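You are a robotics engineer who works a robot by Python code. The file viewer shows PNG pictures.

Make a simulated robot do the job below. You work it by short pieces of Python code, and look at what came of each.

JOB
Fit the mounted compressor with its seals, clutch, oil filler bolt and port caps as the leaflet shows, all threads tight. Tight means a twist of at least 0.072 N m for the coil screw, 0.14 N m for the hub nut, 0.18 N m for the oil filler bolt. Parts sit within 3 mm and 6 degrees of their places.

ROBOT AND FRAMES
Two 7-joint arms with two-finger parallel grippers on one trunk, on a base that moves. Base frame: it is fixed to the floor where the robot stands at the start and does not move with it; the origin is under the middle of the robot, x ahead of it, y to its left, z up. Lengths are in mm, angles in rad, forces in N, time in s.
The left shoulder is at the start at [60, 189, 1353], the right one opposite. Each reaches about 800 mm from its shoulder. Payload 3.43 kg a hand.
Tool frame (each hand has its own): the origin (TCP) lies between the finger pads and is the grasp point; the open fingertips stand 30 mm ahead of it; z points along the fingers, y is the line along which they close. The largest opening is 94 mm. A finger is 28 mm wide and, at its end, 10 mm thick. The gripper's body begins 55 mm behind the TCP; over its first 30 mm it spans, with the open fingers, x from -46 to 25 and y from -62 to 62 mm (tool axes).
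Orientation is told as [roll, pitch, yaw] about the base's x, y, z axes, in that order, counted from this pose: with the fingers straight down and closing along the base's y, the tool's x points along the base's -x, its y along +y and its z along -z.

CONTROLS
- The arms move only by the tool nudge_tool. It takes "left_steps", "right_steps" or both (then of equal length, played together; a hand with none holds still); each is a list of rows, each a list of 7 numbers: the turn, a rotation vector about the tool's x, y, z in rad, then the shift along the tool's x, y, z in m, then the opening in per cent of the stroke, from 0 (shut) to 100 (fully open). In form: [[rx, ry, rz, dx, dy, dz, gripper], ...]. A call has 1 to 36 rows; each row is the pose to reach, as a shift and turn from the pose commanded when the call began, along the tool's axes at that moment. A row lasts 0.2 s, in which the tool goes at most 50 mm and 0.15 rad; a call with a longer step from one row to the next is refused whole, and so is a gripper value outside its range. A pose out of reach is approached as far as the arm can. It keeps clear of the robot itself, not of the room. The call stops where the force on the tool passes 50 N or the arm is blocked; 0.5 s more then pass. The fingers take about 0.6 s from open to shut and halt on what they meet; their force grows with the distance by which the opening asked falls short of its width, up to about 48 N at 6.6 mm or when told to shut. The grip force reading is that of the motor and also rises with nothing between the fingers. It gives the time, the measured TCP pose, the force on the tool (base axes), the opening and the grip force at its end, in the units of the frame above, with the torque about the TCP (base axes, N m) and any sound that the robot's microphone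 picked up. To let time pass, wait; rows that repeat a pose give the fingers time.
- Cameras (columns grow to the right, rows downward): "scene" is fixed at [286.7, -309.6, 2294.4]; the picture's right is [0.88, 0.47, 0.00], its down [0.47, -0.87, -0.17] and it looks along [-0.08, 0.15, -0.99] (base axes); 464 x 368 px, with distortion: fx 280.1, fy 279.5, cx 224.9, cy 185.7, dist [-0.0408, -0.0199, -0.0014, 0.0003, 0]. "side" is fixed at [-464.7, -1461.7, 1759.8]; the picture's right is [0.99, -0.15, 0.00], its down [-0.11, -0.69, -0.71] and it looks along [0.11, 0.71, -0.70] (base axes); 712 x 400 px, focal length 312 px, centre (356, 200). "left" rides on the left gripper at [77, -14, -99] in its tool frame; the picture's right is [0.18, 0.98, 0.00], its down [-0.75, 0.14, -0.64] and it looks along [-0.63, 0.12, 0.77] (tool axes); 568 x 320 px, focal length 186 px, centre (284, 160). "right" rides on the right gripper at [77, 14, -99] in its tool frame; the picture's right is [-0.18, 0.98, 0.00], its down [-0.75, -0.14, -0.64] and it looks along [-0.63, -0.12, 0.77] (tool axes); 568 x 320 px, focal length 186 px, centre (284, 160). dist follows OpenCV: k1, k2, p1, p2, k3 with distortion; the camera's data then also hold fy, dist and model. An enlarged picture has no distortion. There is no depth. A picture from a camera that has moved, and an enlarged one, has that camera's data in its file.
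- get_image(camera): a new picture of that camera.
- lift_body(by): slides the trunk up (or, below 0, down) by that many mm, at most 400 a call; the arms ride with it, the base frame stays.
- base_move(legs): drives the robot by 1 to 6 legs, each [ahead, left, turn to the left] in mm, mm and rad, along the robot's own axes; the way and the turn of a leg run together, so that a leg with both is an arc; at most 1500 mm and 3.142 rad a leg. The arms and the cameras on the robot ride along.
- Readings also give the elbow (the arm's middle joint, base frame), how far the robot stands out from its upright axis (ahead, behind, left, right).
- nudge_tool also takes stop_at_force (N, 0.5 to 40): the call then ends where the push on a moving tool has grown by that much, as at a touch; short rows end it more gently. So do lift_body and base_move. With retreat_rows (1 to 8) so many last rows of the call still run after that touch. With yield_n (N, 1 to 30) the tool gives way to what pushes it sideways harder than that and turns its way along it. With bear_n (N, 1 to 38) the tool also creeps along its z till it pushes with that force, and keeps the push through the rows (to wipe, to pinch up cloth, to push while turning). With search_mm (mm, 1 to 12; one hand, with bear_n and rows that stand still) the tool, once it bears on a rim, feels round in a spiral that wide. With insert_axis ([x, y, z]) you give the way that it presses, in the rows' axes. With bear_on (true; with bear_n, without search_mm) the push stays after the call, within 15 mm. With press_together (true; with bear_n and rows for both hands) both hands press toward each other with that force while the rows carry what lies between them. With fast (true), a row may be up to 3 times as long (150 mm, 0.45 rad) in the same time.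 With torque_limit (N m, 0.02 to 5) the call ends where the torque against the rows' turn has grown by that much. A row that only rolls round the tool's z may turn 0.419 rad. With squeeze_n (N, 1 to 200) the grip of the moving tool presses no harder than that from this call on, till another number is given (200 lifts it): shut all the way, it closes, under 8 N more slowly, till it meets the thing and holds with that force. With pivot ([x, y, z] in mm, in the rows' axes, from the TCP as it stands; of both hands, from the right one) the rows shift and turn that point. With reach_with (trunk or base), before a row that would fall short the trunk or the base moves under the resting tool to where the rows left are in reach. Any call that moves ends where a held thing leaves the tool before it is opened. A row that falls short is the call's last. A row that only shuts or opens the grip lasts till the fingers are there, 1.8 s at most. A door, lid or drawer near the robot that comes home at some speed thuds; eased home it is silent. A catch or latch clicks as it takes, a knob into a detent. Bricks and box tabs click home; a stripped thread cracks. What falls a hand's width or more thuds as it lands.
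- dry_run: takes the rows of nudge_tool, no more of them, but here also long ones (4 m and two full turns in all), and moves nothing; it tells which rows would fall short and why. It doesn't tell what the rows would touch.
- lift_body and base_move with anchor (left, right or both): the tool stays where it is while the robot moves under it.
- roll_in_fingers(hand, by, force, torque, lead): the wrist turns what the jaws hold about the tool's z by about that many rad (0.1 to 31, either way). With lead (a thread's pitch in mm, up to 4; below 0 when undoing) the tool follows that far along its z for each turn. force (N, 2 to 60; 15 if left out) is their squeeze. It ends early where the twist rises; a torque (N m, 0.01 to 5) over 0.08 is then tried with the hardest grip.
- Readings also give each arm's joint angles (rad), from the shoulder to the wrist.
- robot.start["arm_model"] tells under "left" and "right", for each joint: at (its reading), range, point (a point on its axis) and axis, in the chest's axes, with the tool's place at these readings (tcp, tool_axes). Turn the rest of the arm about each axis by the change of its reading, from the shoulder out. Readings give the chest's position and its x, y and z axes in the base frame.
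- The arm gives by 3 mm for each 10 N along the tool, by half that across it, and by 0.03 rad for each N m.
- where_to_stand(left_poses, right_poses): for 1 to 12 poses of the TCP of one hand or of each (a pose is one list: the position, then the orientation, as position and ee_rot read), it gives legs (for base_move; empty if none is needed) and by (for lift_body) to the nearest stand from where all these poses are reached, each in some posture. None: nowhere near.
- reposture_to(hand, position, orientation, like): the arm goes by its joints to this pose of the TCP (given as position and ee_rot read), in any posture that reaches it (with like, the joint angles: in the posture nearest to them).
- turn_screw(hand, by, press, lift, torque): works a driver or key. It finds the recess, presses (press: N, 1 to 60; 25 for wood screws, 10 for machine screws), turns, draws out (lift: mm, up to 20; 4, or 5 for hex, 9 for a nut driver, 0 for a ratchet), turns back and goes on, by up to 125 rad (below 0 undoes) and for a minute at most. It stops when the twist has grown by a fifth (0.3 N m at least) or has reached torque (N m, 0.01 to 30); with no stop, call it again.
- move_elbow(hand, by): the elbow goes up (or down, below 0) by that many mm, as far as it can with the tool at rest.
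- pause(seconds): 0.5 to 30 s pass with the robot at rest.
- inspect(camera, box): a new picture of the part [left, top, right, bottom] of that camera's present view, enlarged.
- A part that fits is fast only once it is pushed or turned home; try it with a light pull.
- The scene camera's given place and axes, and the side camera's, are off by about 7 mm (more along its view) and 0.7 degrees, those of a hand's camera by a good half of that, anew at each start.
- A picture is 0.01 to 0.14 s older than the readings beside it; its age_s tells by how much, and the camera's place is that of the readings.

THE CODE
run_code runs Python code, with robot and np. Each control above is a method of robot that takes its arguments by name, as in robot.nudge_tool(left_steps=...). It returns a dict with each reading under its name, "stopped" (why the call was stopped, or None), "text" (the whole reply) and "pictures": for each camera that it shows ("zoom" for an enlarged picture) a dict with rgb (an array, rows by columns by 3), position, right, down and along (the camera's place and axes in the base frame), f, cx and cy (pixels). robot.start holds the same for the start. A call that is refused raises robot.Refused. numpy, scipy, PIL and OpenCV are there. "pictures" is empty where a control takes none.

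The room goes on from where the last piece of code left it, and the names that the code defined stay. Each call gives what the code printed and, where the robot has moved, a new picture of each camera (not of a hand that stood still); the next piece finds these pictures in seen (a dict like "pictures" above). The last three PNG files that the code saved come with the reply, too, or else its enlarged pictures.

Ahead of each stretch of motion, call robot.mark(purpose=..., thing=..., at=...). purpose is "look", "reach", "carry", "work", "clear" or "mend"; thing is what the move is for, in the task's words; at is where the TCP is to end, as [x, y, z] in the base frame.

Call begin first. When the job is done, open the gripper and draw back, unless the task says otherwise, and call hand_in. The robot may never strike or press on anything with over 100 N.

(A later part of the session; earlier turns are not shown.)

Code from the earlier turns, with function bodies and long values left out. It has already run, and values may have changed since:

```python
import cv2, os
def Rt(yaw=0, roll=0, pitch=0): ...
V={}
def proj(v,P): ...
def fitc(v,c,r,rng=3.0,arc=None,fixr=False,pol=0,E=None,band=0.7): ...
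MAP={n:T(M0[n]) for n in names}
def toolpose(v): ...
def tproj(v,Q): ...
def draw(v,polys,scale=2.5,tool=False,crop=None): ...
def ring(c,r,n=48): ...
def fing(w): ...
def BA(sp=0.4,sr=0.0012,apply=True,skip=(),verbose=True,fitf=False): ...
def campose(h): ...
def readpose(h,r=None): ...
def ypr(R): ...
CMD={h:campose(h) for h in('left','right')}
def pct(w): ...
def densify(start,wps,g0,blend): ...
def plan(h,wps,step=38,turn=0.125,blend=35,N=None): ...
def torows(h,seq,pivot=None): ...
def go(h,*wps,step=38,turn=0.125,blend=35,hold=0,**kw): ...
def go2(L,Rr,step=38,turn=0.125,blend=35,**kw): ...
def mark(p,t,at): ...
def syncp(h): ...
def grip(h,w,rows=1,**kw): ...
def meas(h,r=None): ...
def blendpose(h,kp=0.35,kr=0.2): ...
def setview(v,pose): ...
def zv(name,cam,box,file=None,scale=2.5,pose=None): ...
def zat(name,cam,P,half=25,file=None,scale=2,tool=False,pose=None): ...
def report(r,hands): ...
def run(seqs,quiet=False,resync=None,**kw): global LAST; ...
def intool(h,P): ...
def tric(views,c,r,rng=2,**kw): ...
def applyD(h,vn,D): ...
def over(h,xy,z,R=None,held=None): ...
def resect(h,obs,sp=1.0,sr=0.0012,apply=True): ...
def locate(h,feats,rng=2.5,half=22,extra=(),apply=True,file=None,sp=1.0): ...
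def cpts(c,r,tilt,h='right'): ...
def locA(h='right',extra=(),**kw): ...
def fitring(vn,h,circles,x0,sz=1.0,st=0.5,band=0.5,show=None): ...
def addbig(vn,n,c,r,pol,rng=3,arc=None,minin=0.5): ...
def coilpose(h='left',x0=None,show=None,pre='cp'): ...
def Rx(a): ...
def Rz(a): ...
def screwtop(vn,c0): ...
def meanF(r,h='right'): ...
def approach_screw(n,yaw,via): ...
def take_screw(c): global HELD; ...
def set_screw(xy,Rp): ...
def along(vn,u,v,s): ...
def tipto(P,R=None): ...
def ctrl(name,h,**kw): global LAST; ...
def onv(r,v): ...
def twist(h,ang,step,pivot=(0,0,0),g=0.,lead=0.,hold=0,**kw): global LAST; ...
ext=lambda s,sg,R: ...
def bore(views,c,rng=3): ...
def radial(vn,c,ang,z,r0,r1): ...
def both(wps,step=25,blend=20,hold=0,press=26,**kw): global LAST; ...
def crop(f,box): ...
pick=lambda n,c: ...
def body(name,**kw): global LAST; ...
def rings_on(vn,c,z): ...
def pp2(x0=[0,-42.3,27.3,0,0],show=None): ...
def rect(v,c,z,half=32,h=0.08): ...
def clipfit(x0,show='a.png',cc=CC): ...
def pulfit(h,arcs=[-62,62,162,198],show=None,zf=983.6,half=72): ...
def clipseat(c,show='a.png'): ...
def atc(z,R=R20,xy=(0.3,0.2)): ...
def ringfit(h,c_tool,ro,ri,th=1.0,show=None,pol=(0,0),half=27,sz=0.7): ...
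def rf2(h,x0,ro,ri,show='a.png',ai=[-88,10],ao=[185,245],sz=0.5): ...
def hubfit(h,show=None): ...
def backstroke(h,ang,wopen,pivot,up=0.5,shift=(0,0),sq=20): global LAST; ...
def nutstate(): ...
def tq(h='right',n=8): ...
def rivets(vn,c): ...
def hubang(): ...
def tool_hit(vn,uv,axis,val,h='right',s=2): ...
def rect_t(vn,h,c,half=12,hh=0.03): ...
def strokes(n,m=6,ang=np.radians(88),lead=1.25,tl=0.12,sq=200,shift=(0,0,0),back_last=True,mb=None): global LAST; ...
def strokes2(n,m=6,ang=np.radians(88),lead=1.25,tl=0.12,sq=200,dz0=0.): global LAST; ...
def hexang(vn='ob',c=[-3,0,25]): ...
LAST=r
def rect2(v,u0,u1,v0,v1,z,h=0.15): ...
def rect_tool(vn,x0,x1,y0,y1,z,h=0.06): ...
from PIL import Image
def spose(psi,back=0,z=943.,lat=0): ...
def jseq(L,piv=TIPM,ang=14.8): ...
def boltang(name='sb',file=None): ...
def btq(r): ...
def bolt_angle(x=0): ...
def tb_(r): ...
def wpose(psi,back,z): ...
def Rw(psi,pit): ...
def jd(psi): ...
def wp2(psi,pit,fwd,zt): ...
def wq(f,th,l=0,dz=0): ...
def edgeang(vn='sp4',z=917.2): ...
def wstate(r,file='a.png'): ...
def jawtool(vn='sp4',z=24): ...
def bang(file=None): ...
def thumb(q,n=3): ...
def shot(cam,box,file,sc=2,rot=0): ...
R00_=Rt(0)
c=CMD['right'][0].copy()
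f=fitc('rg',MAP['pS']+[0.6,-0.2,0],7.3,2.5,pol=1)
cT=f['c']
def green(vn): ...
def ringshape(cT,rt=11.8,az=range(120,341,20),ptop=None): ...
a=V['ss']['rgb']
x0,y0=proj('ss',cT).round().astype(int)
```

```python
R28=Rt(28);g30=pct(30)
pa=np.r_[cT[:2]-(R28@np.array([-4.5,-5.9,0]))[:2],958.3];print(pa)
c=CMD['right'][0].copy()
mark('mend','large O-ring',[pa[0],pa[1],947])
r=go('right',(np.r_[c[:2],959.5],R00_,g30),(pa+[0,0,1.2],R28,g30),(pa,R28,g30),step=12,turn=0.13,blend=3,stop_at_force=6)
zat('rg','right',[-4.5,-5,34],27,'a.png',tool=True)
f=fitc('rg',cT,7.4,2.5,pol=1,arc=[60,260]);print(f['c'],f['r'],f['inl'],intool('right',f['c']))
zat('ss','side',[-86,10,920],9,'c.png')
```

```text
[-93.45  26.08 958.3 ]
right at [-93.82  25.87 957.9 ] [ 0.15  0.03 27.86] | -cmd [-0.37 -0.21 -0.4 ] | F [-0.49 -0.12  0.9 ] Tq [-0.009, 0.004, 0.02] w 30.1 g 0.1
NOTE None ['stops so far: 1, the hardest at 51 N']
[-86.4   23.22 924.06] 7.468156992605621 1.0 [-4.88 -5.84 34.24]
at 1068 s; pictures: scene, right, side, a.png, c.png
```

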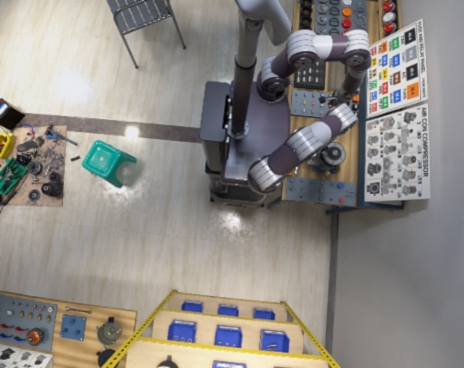

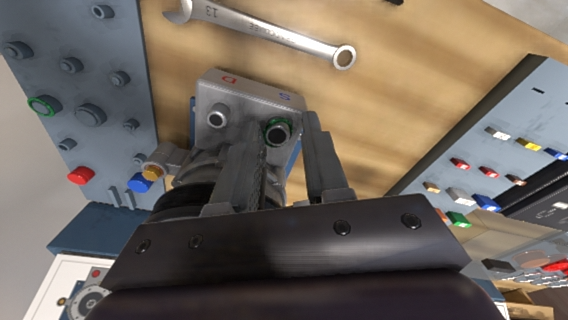

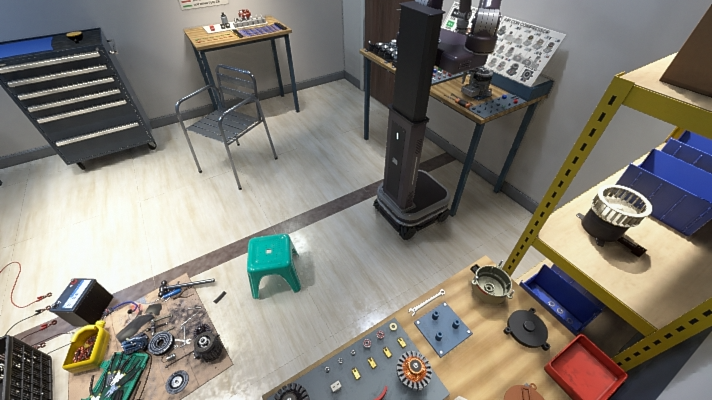

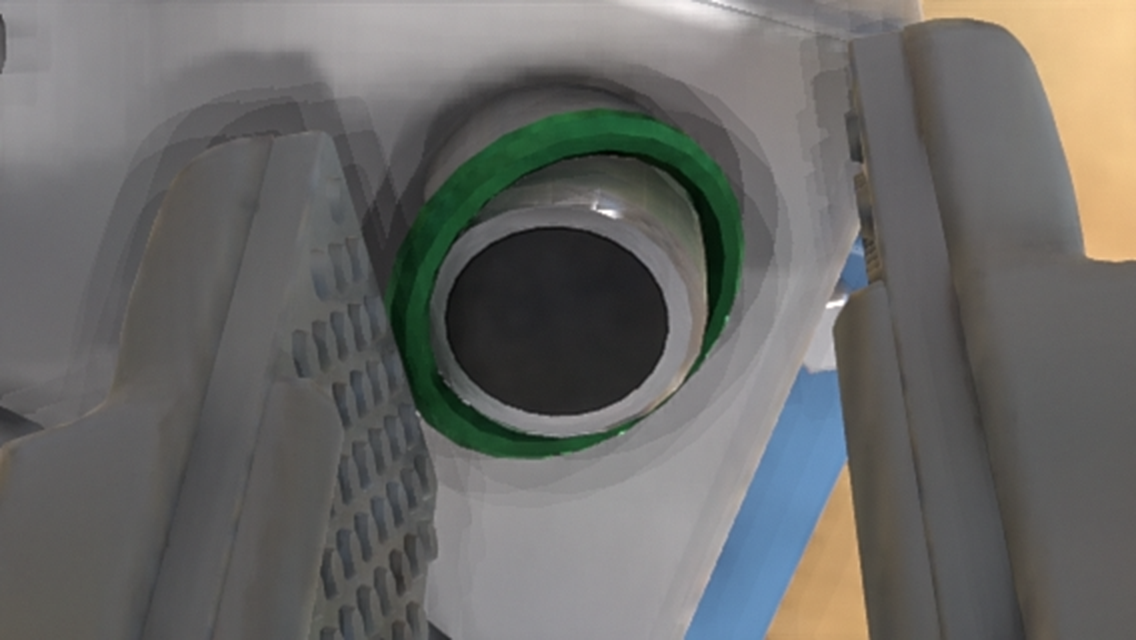

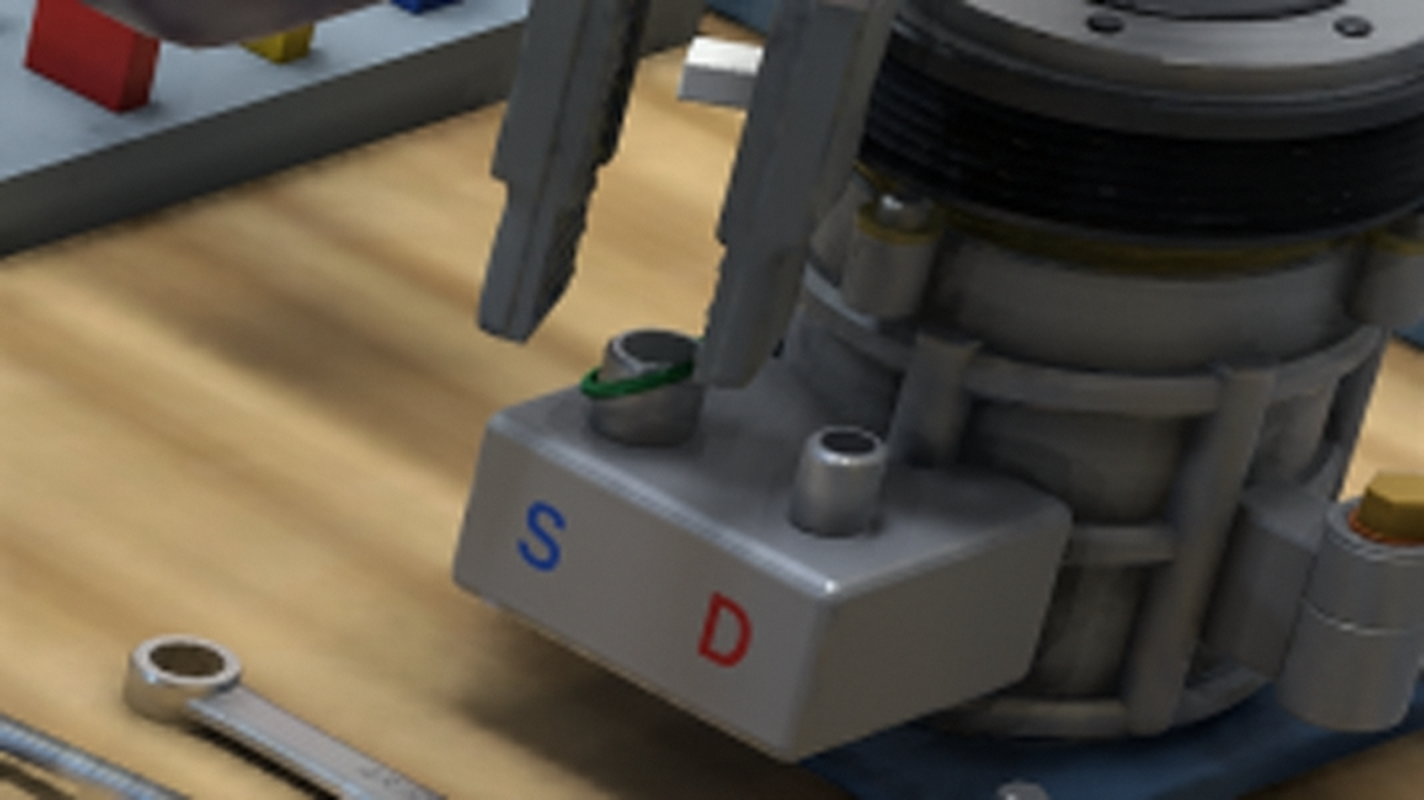

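```python
c=CMD['right'][0]+R28@np.array([0,0.9,0]);ey=R28[:,1]
seq=[(np.r_[(c-ey*o)[:2],z],R28,g30) for z,o in [(957.5,0),(956.3,0),(955.2,0),(954.2,0.1),(953.2,0.4),(952,0.6),(950.6,0.6),(949.2,0.6),(947.8,0.6),(947,0.6)]]
r=run({'right':seq},stop_at_force=7)
zat('rg','right',[-4.5,-5,28],27,'a.png',tool=True)
zat('ss','side',[-86,10,920],9,'c.png')
```

```text
right at [-94.34  27.09 957.33] [ 0.02  0.05 27.78] | -cmd [-0.76  0.74 10.33] | F [ 0.04 -0.67  0.5 ] Tq [-0.021, -0.024, 0.0] w 30.2 g 0.0
NOTE stopped in row 4 (right hand): the force on the tool changed by as much as was asked; the commanded pose now lies on the row's line, as far along as the tool got ['stops so far: 1, the hardest at 51 N', "stopped in row 4 (right hand): the force on the tool changed by as much as was asked; the commanded pose now lies on the row's line, as far along as the tool got"]
at 1069 s; pictures: scene, side, a.png, c.png
```

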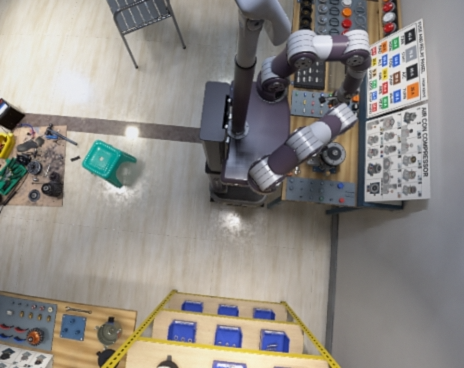

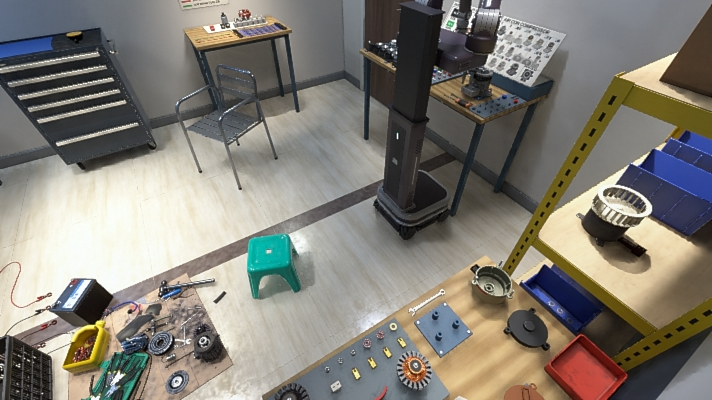

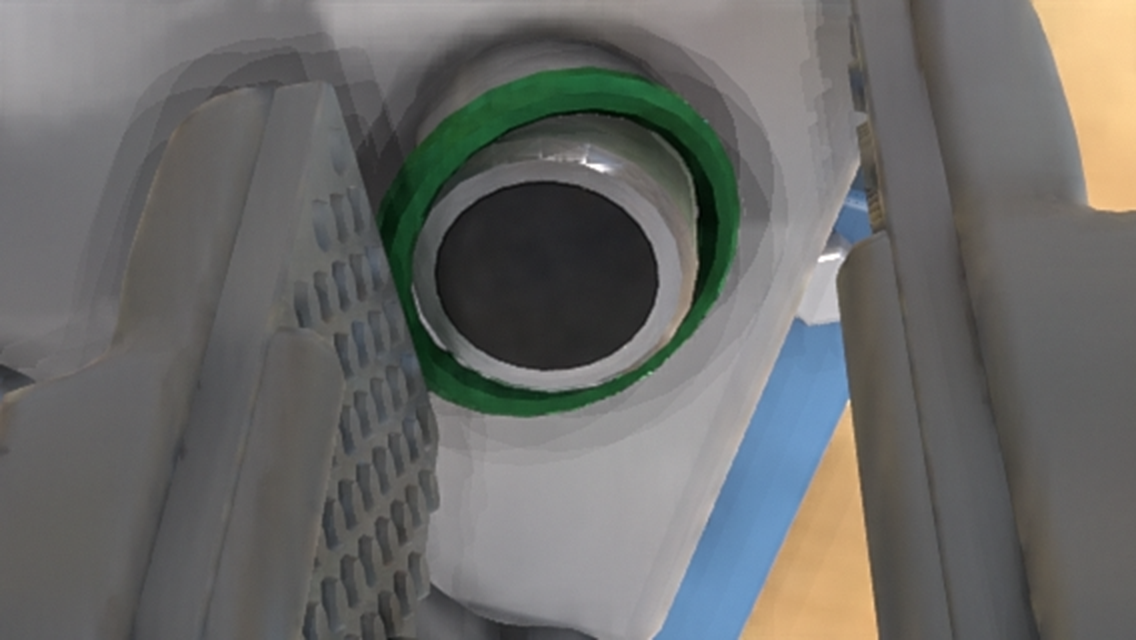

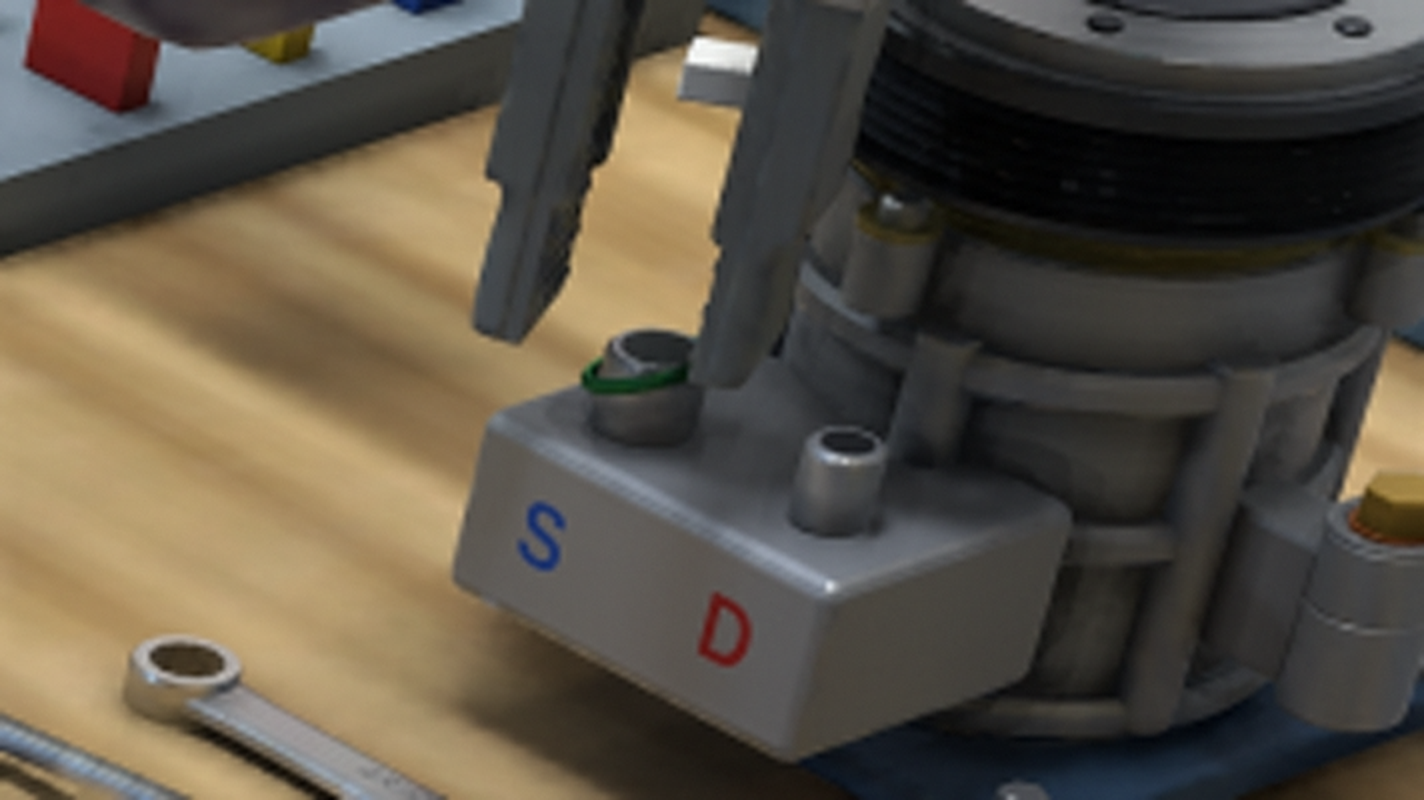

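```python
f=fitc('rg',cT,7.4,2.5,pol=1,arc=[60,260]);print(f['c'],f['r'],f['inl'],intool('right',f['c']));cT=f['c']
zat('ss','side',[-86.5,23.9,920],6.07)
ringshape(cT,az=range(140,300,20))
a=V['ss']['rgb'];x0,y0=proj('ss',cT).round().astype(int)
Image.fromarray(a[y0-50:y0+70,x0-70:x0+70]).resize((980,840),Image.BICUBIC).save('a.png')
print(LAST['text'][-420:])
```

```text
[-87.36  23.35 924.06] 7.441242358648213 1.0 [-4.47 -6.58 33.26]
side offset [ 6.21 -0.41]
140 r 11.8 z 916.8 q 388.0 | 160 r 12.1 z 918.6 q 403.0 | 180 r 12.5 z 920.5 q 409.0 | 200 r 12.4 z 922.3 q 417.0 | 220 r 12.0 z 924.1 q 419.0 | 240 r 9.7 z 922.9 q 21.0 | 260 r 7.8 z 906.0 q 0.0 | 280 r 7.8 z 906.0 q 0.0 | 24.0, 66.0]
robot x, y, heading: [186.3, 73.0, 0.394]
stands out: [428.0, 263.0, 270.0, 280.0]
chest position: [187.4, 78.7, 1352.2]
chest axes: [[0.9225, 0.386, -0.0015], [-0.386, 0.9225, -0.0009], [0.0011, 0.0014, 1.0]]
stops so far: 1, the hardest at 51 N
stopped in row 4 (right hand): the force on the tool changed by as much as was asked; the commanded pose now lies on the row's line, as far along as the tool got
at 1069 s; pictures: a.png
```

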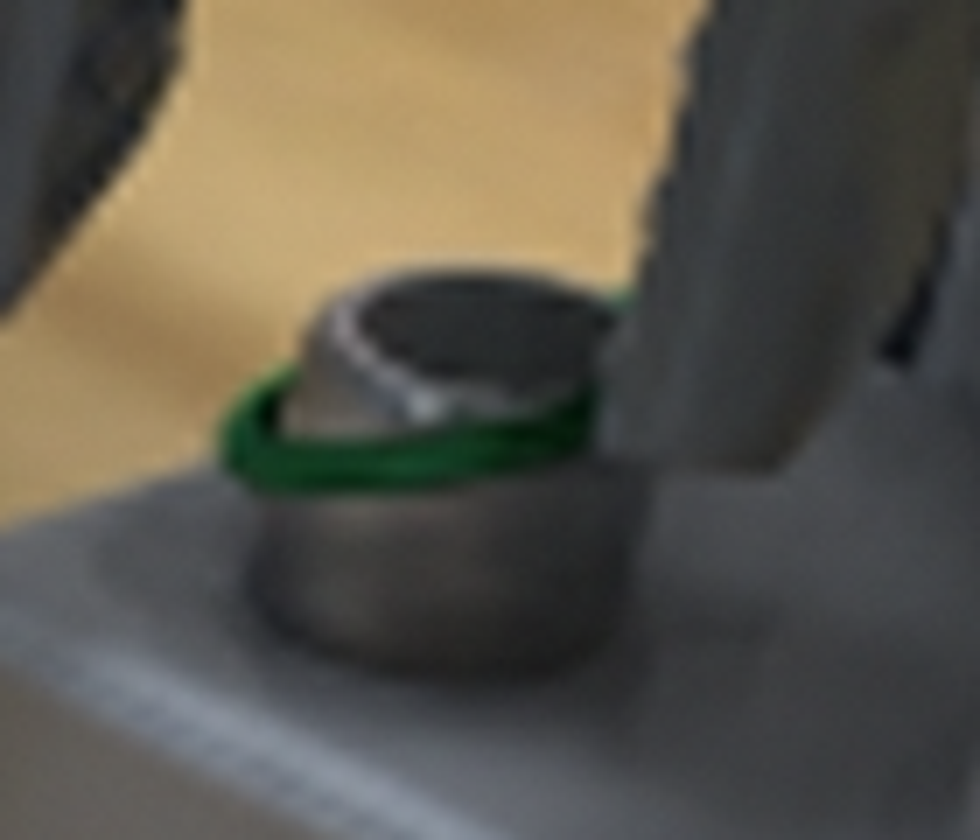

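```python
c=CMD['right'][0].copy();Rc=CMD['right'][1].copy()
seq=[(np.r_[(c-ey*o)[:2],c[2]-d],Rc,g30) for d,o in [(0.8,0),(1.6,0.1),(2.4,0.3),(3.2,0.5),(4,0.7),(4,0.7),(4,0.7)]]
r=run({'right':seq},stop_at_force=14)
if not r['stopped']: print(meanF(r))
zat('rg','right',[-4.5,-5,28],27,'a.png',tool=True)
def sidecrop(P,file='c.png'):
    zat('ss','side',P,6.07);a=V['ss']['rgb'];x0,y0=proj('ss',P).round().astype(int)
    Image.fromarray(a[y0-55:y0+55,x0-75:x0+75]).resize((900,660),Image.BICUBIC).save(file)
sidecrop([-86.5,23.9,918])
```

```text
right at [-92.76  26.07 952.83] [-0.02  0.06 27.77] | -cmd [ 1.26 -0.4  -0.5 ] | F [ 1.83 -2.08  2.4 ] Tq [-0.075, -0.023, 0.01] w 30.5 g 1.4
NOTE None ['stops so far: 1, the hardest at 51 N']
[ 0.49 -2.52  4.37]
at 1071 s; pictures: scene, right, side, a.png, c.png
```

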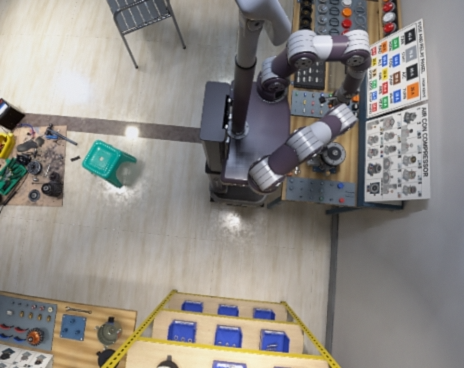

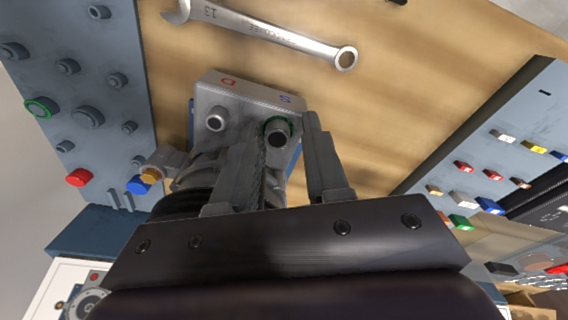

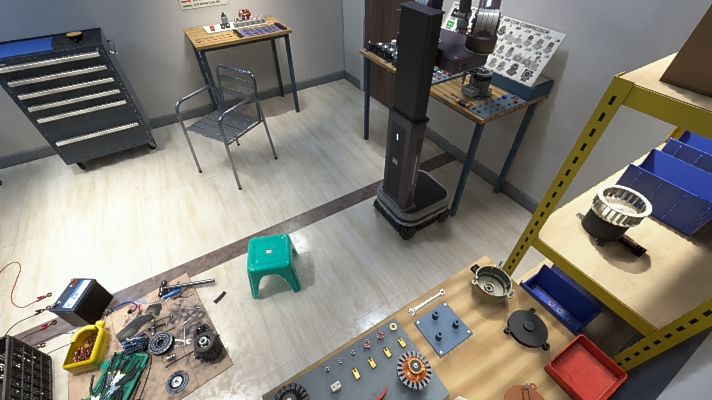

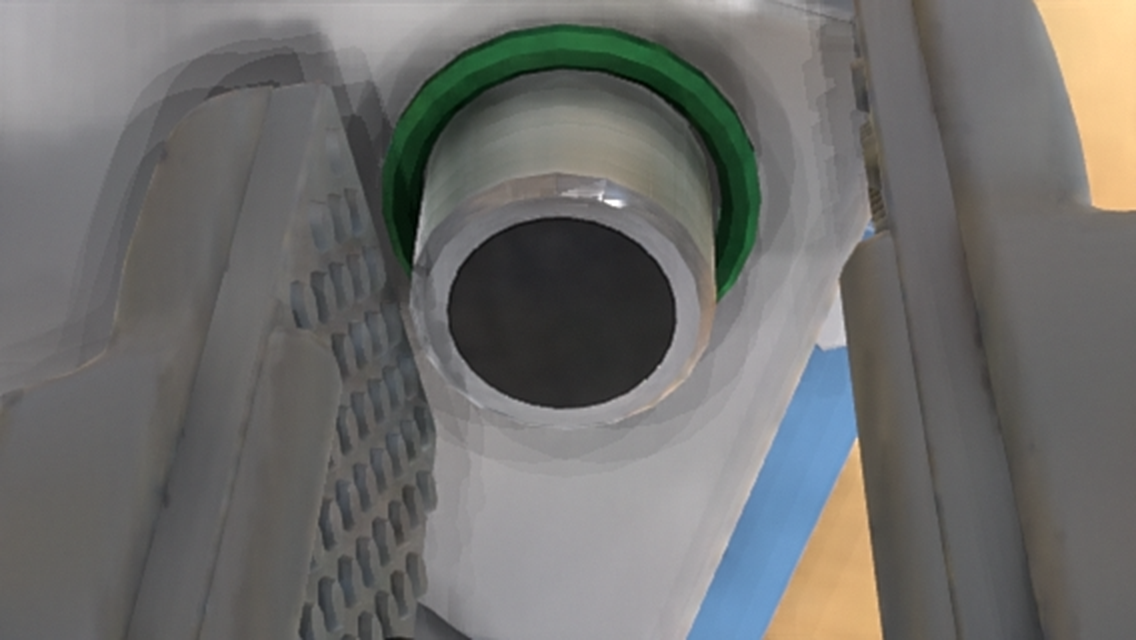

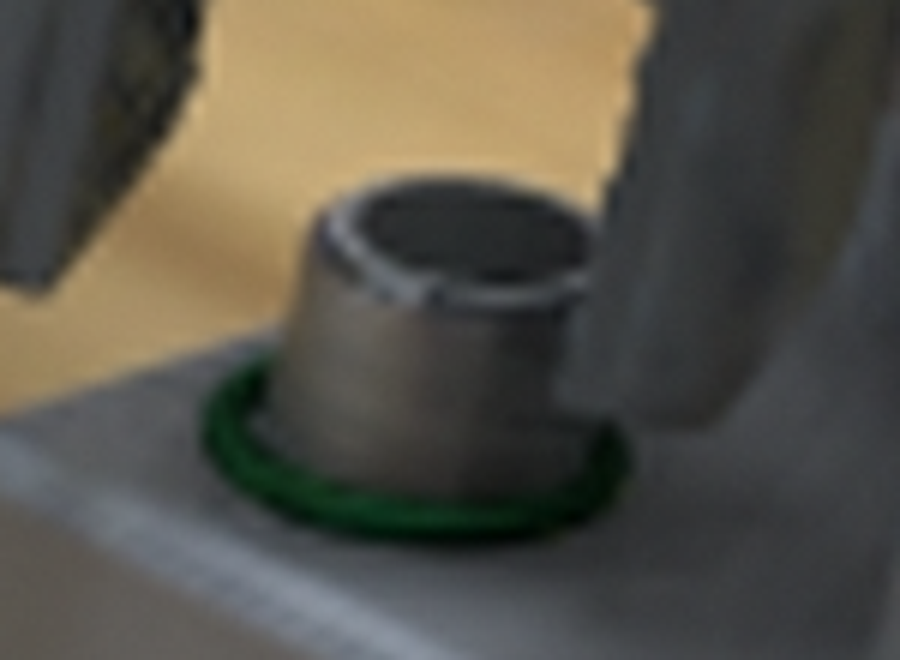

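```python
c=CMD['right'][0].copy()
RO=Rt(58);po=np.r_[MAP['oD'][:2]-(RO@np.array([2.5,0,0]))[:2],894.]
mark('clear','large O-ring',c+[-10,0,15])
mark('reach','small O-ring',po)
r=go('right',(c-1.2*ey+[-1,0,16],Rc,g30),([-122,-20,972],Rt(30),g30),([-95,-125,965],Rt(45),pct(28)),(po+[-3,4,38],RO,pct(28)),(po+[0,0,12],RO,pct(28)),step=34,blend=14)
zat('oS','right',MAP['oD'],27,'a.png')
Image.fromarray(rect('oS',MAP['oD'],865.5,16,0.04)).save('b.png')
```

```text
right at [ -10.84 -208.48  905.59] [-0.1  -0.16 57.9 ] | -cmd [-0.15 -1.47 -0.41] | F [-0.44  0.51 -0.2 ] Tq [-0.018, 0.008, -0.02] w 30.4 g 0.1
NOTE None ['stops so far: 1, the hardest at 51 N']
at 1074 s; pictures: scene, right, side, a.png, b.png
```

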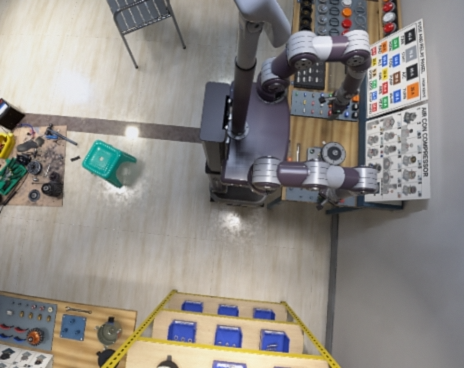

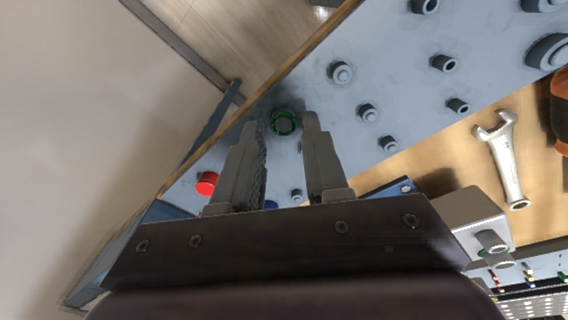

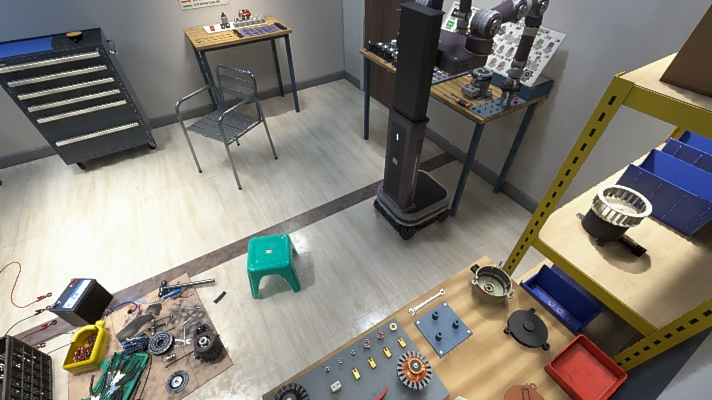

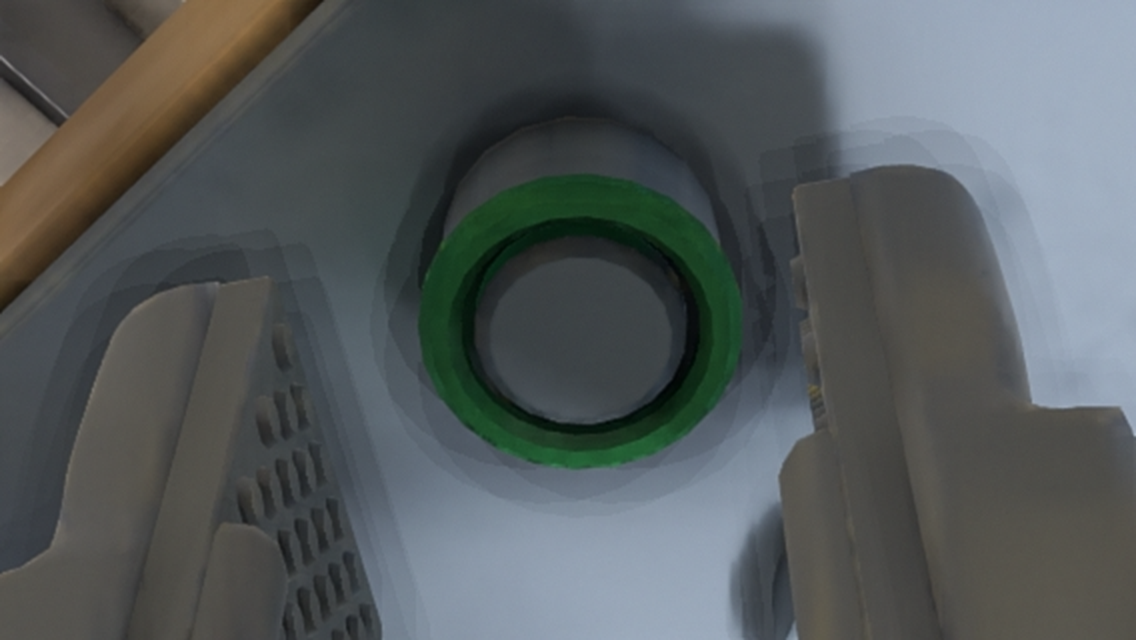

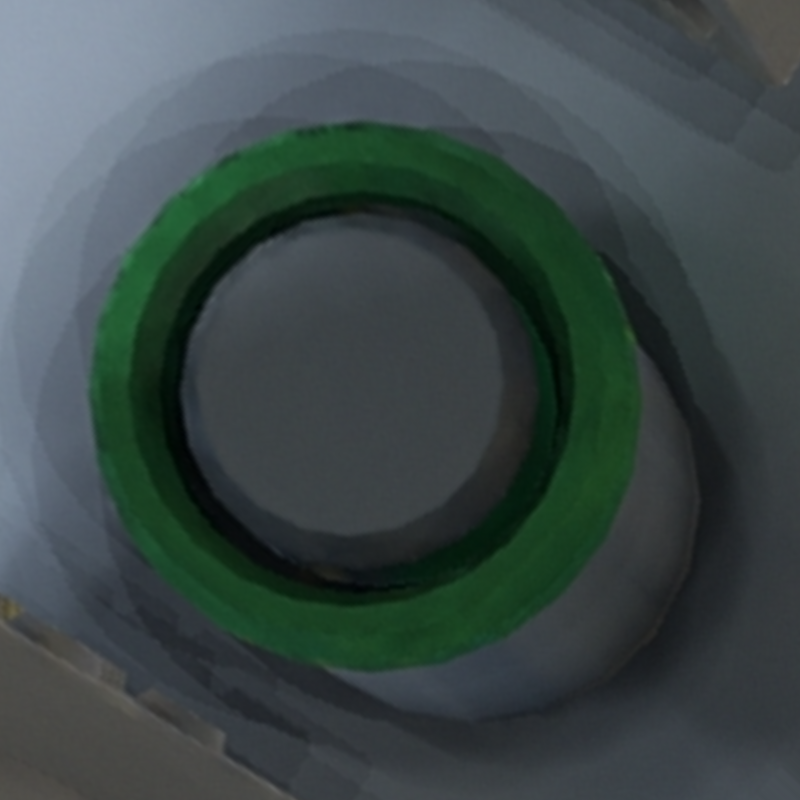

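```python
cD=np.array([-11.84,-207.75,865.6]);po=np.r_[cD[:2]-(RO@np.array([2.5,0,0]))[:2],894.0]
r=run({'right':[(po+[0,0,d],RO,pct(26)) for d in (8.5,4.2,1.4,0,0)]},stop_at_force=4)
def ringtool(file='b.png',z=28.3,x=2.5,half=16):
    zat('rg','right',[x,0,z],27,tool=True);im=rect_t('rg','right',[x,0,z],half=half,hh=0.04);a=im.astype(np.float32)
    m=((a[...,1]>1.25*a[...,0])&(a[...,1]>1.12*a[...,2])&(a[...,1]>14)).astype(np.uint8);m=cv2.morphologyEx(m,cv2.MORPH_OPEN,np.ones((7,7),np.uint8))
    n,lab,st,cen=cv2.connectedComponentsWithStats(m);keep=np.isin(lab,[i for i in range(1,n) if st[i,4]>1500]);ys,xs=np.nonzero(keep)
    print('ring x',round(x+half-(ys.min()+ys.max())/2*.04,2),'len',round((ys.max()-ys.min())*.04,2),'y',round(-half+(xs.min()+xs.max())/2*.04,2),'width',round((xs.max()-xs.min())*.04,2))
    if file: Image.fromarray(im).save(file)
    return im
ringtool();
```

```text
right at [  -8.4  -207.34  892.34] [-0.07 -0.16 57.98] | -cmd [ 2.12 -1.71 -1.66] | F [-0.42  0.29 -0.3 ] Tq [-0.022, -0.001, -0.01] w 26.3 g 0.1
NOTE None ['stops so far: 1, the hardest at 51 N']
ring x 3.48 len 22.36 y 0.52 width 21.68
at 1075 s; pictures: scene, right, side, b.png
```

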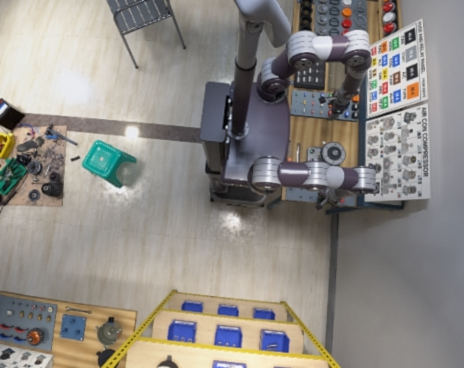

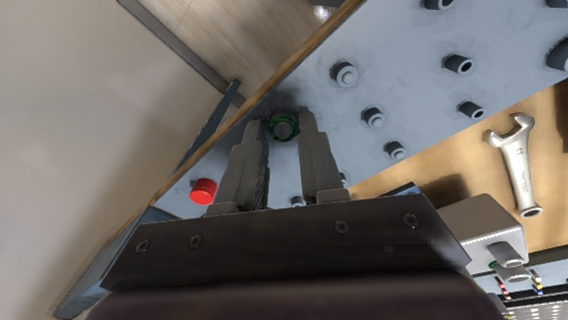

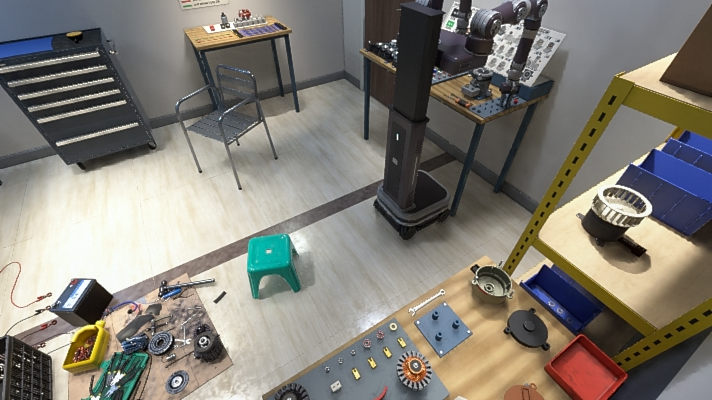

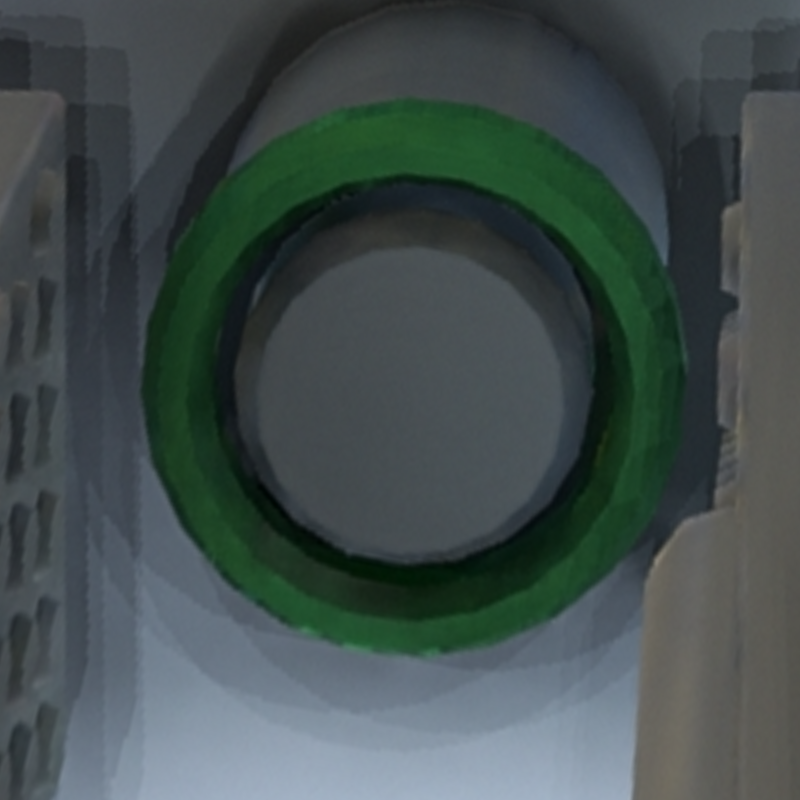

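```python
p1=po+RO@np.array([0,0.35,0]);gD=pct(19.2)
r=run({'right':[(p1,RO,pct(26)),(p1,RO,pct(22.6)),(p1,RO,gD),(p1,RO,gD)]})
i0=ringtool(None)
mark('carry','small O-ring',[-83,-23,950])
r=run({'right':[(p1+[0,0,d],RO,gD) for d in (1.5,4,7,9)]})
i1=ringtool(None);Image.fromarray(np.hstack([i0,i1])).save('b.png')
sidecrop([-12,-209,872])
```

```text
right at [ -10.01 -207.6   893.31] [ 0.   -0.04 57.93] | -cmd [ 0.8  -2.15 -0.69] | F [0.35 0.83 0.  ] Tq [0.012, 0.028, -0.03] w 20.3 g 5.6
NOTE None ['stops so far: 1, the hardest at 51 N']
ring x 3.24 len 22.36 y -1.0 width 21.6
right at [  -9.87 -205.89  901.33] [-0.03 -0.12 57.94] | -cmd [ 0.94 -0.45 -1.67] | F [-0.21  1.29 -0.3 ] Tq [0.024, -0.021, 0.0] w 20.3 g 5.8
NOTE None ['stops so far: 1, the hardest at 51 N']
ring x 4.36 len 24.52 y -0.66 width 21.4
at 1077 s; pictures: scene, right, side, b.png, c.png
```

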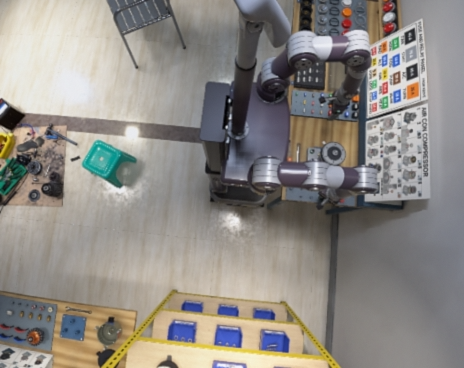

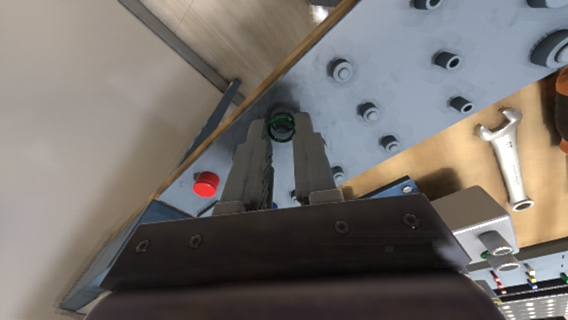

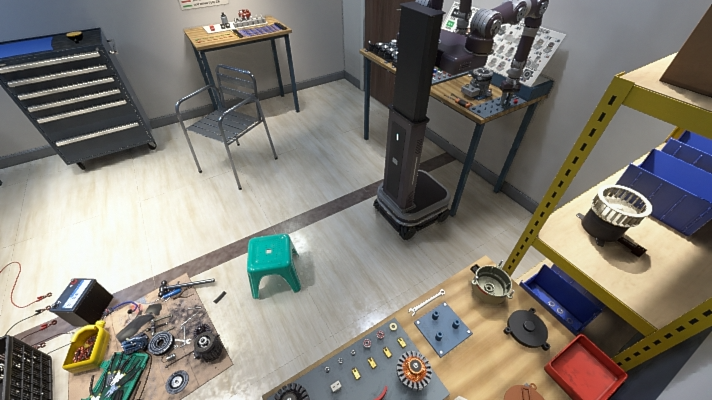

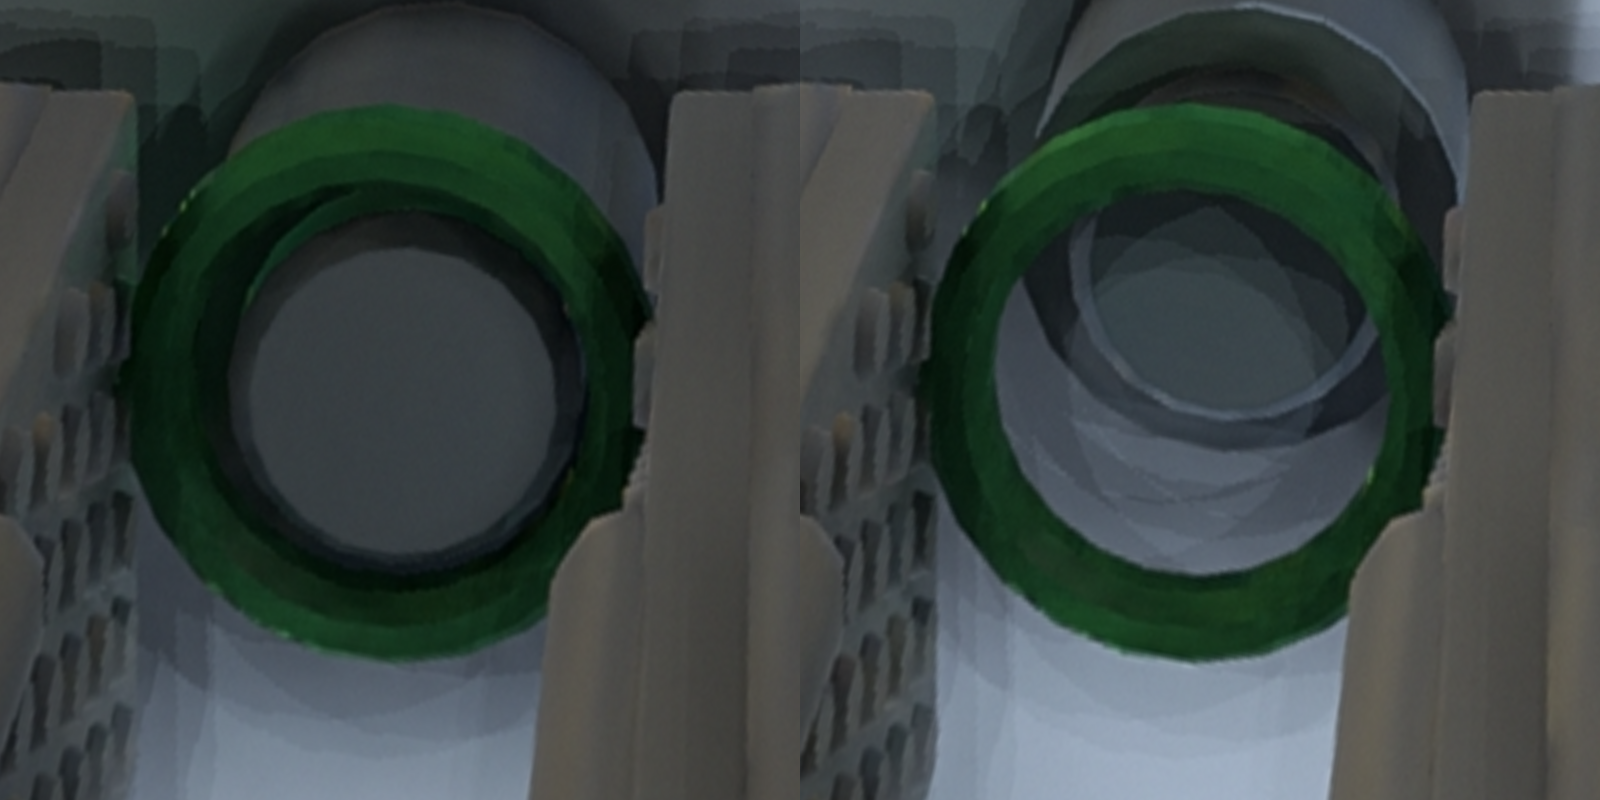

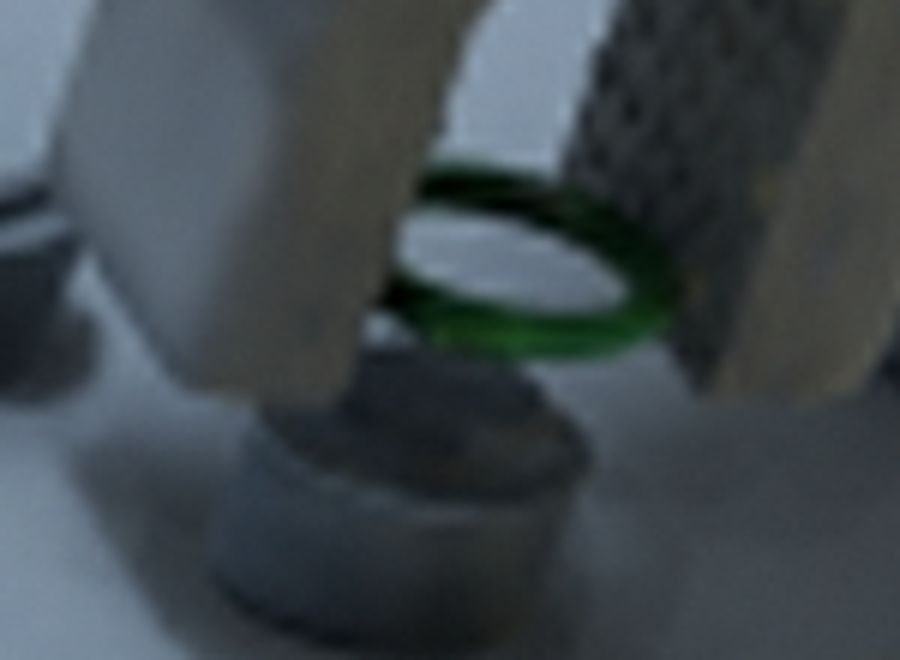

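```python
HELD=np.array([3.24,-0.34,28.3]);pD=MAP['pD'];ps=over('right',pD,957.5,R00_)
WP=[(p1+[0,0,40],RO,gD),([-72,-150,966],Rt(35),gD),([-102,-62,970],Rt(5),gD),(ps+[-2,-2,7],R00_,gD),(ps,R00_,gD)]
mark('carry','small O-ring',over('right',pD,945,R00_))
r=go('right',*WP,step=30,blend=16)
im=ringtool('b.png')
def hole(P,r0,arc=None):
    f=fitc('rg',P,r0,3.0,pol=1,arc=arc);q=intool('right',f['c']);k=r0/f['r'];cam=np.array([77,14,-99.])
    print('hole',f['c'],round(f['r'],2),round(f['inl'],2),'in tool',q,'by size',cam+(q-cam)*k);return q
q=hole(pD,4.95)
sidecrop([-86.6,-23.1,922])
```

```text
right at [-82.96 -22.75 956.46] [ 0.15 -0.07  0.25] | -cmd [ 0.45  0.06 -1.04] | F [ 0.71  0.13 -0.4 ] Tq [-0.024, 0.021, 0.03] w 20.3 g 5.9
NOTE None ['stops so far: 1, the hardest at 51 N']
ring x 3.12 len 22.28 y -0.6 width 21.36
hole [-86.27 -23.71 924.05] 4.99 1.0 in tool [ 2.86 -0.9  33.45] by size [ 3.41 -0.79 32.48]
at 1080 s; pictures: scene, right, side, b.png, c.png
```

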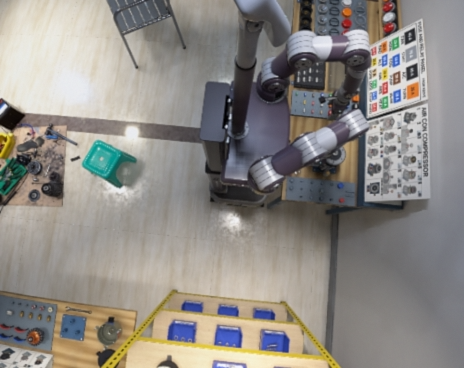

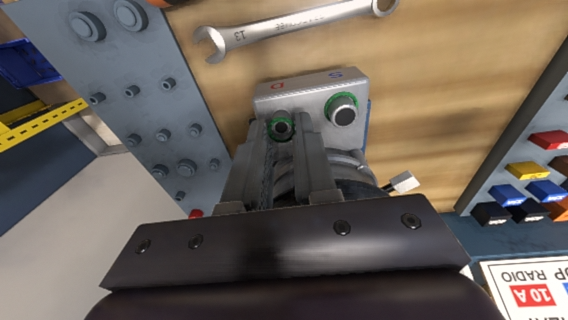

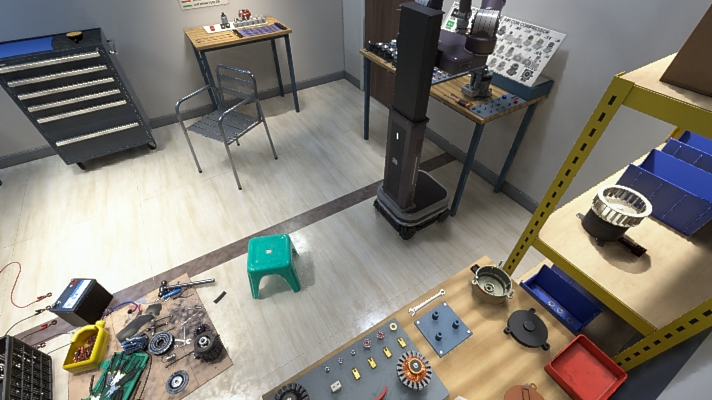

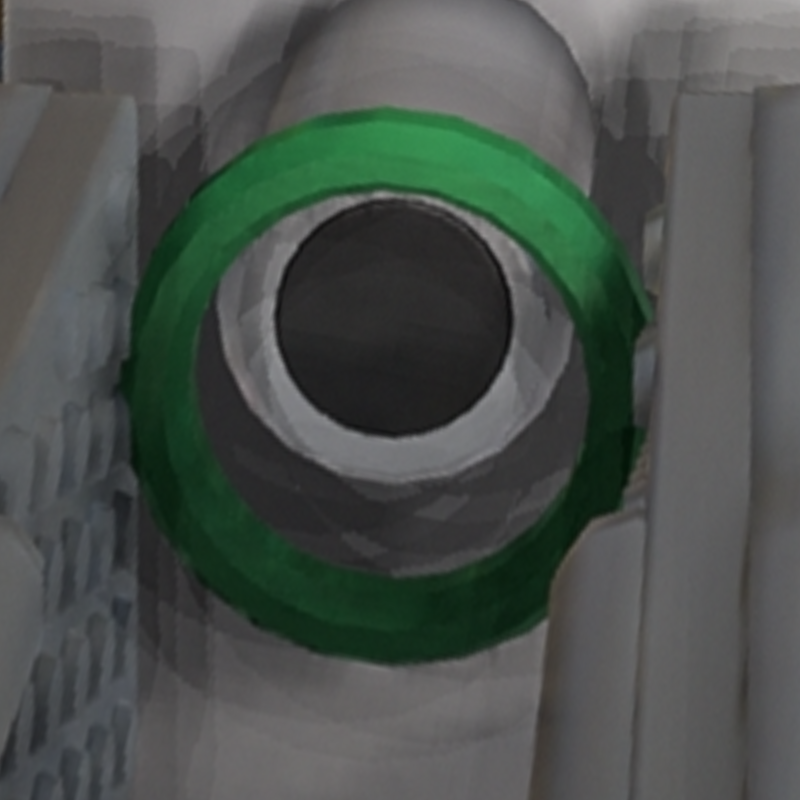

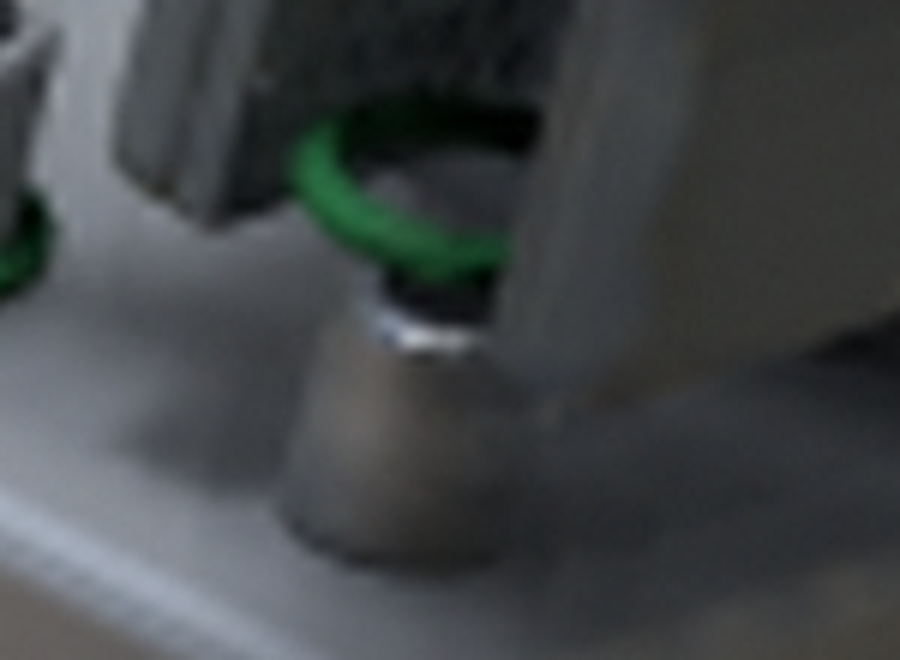

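```python
c=CMD['right'][0]+np.array([0.0,-0.55,0])
r=run({'right':[(np.r_[c[:2],z],R00_,gD) for z in (956.2,954.6,953.3,952.6)]},stop_at_force=2.5)
im=ringtool('b.png');q=hole(pD,4.95)
```

```text
right at [-82.72 -24.25 951.31] [0.13 0.03 0.14] | -cmd [ 0.69 -0.89 -1.29] | F [ 0.01 -0.22 -1.1 ] Tq [0.0, 0.0, -0.01] w 20.3 g 5.7
NOTE None ['stops so far: 1, the hardest at 51 N']
ring x 3.1 len 22.32 y -0.6 width 21.36
hole [-86.87 -23.33 924.05] 4.98 1.0 in tool [ 3.46  0.03 28.55] by size [ 3.93  0.12 27.74]
at 1081 s; pictures: scene, right, side, b.png
```

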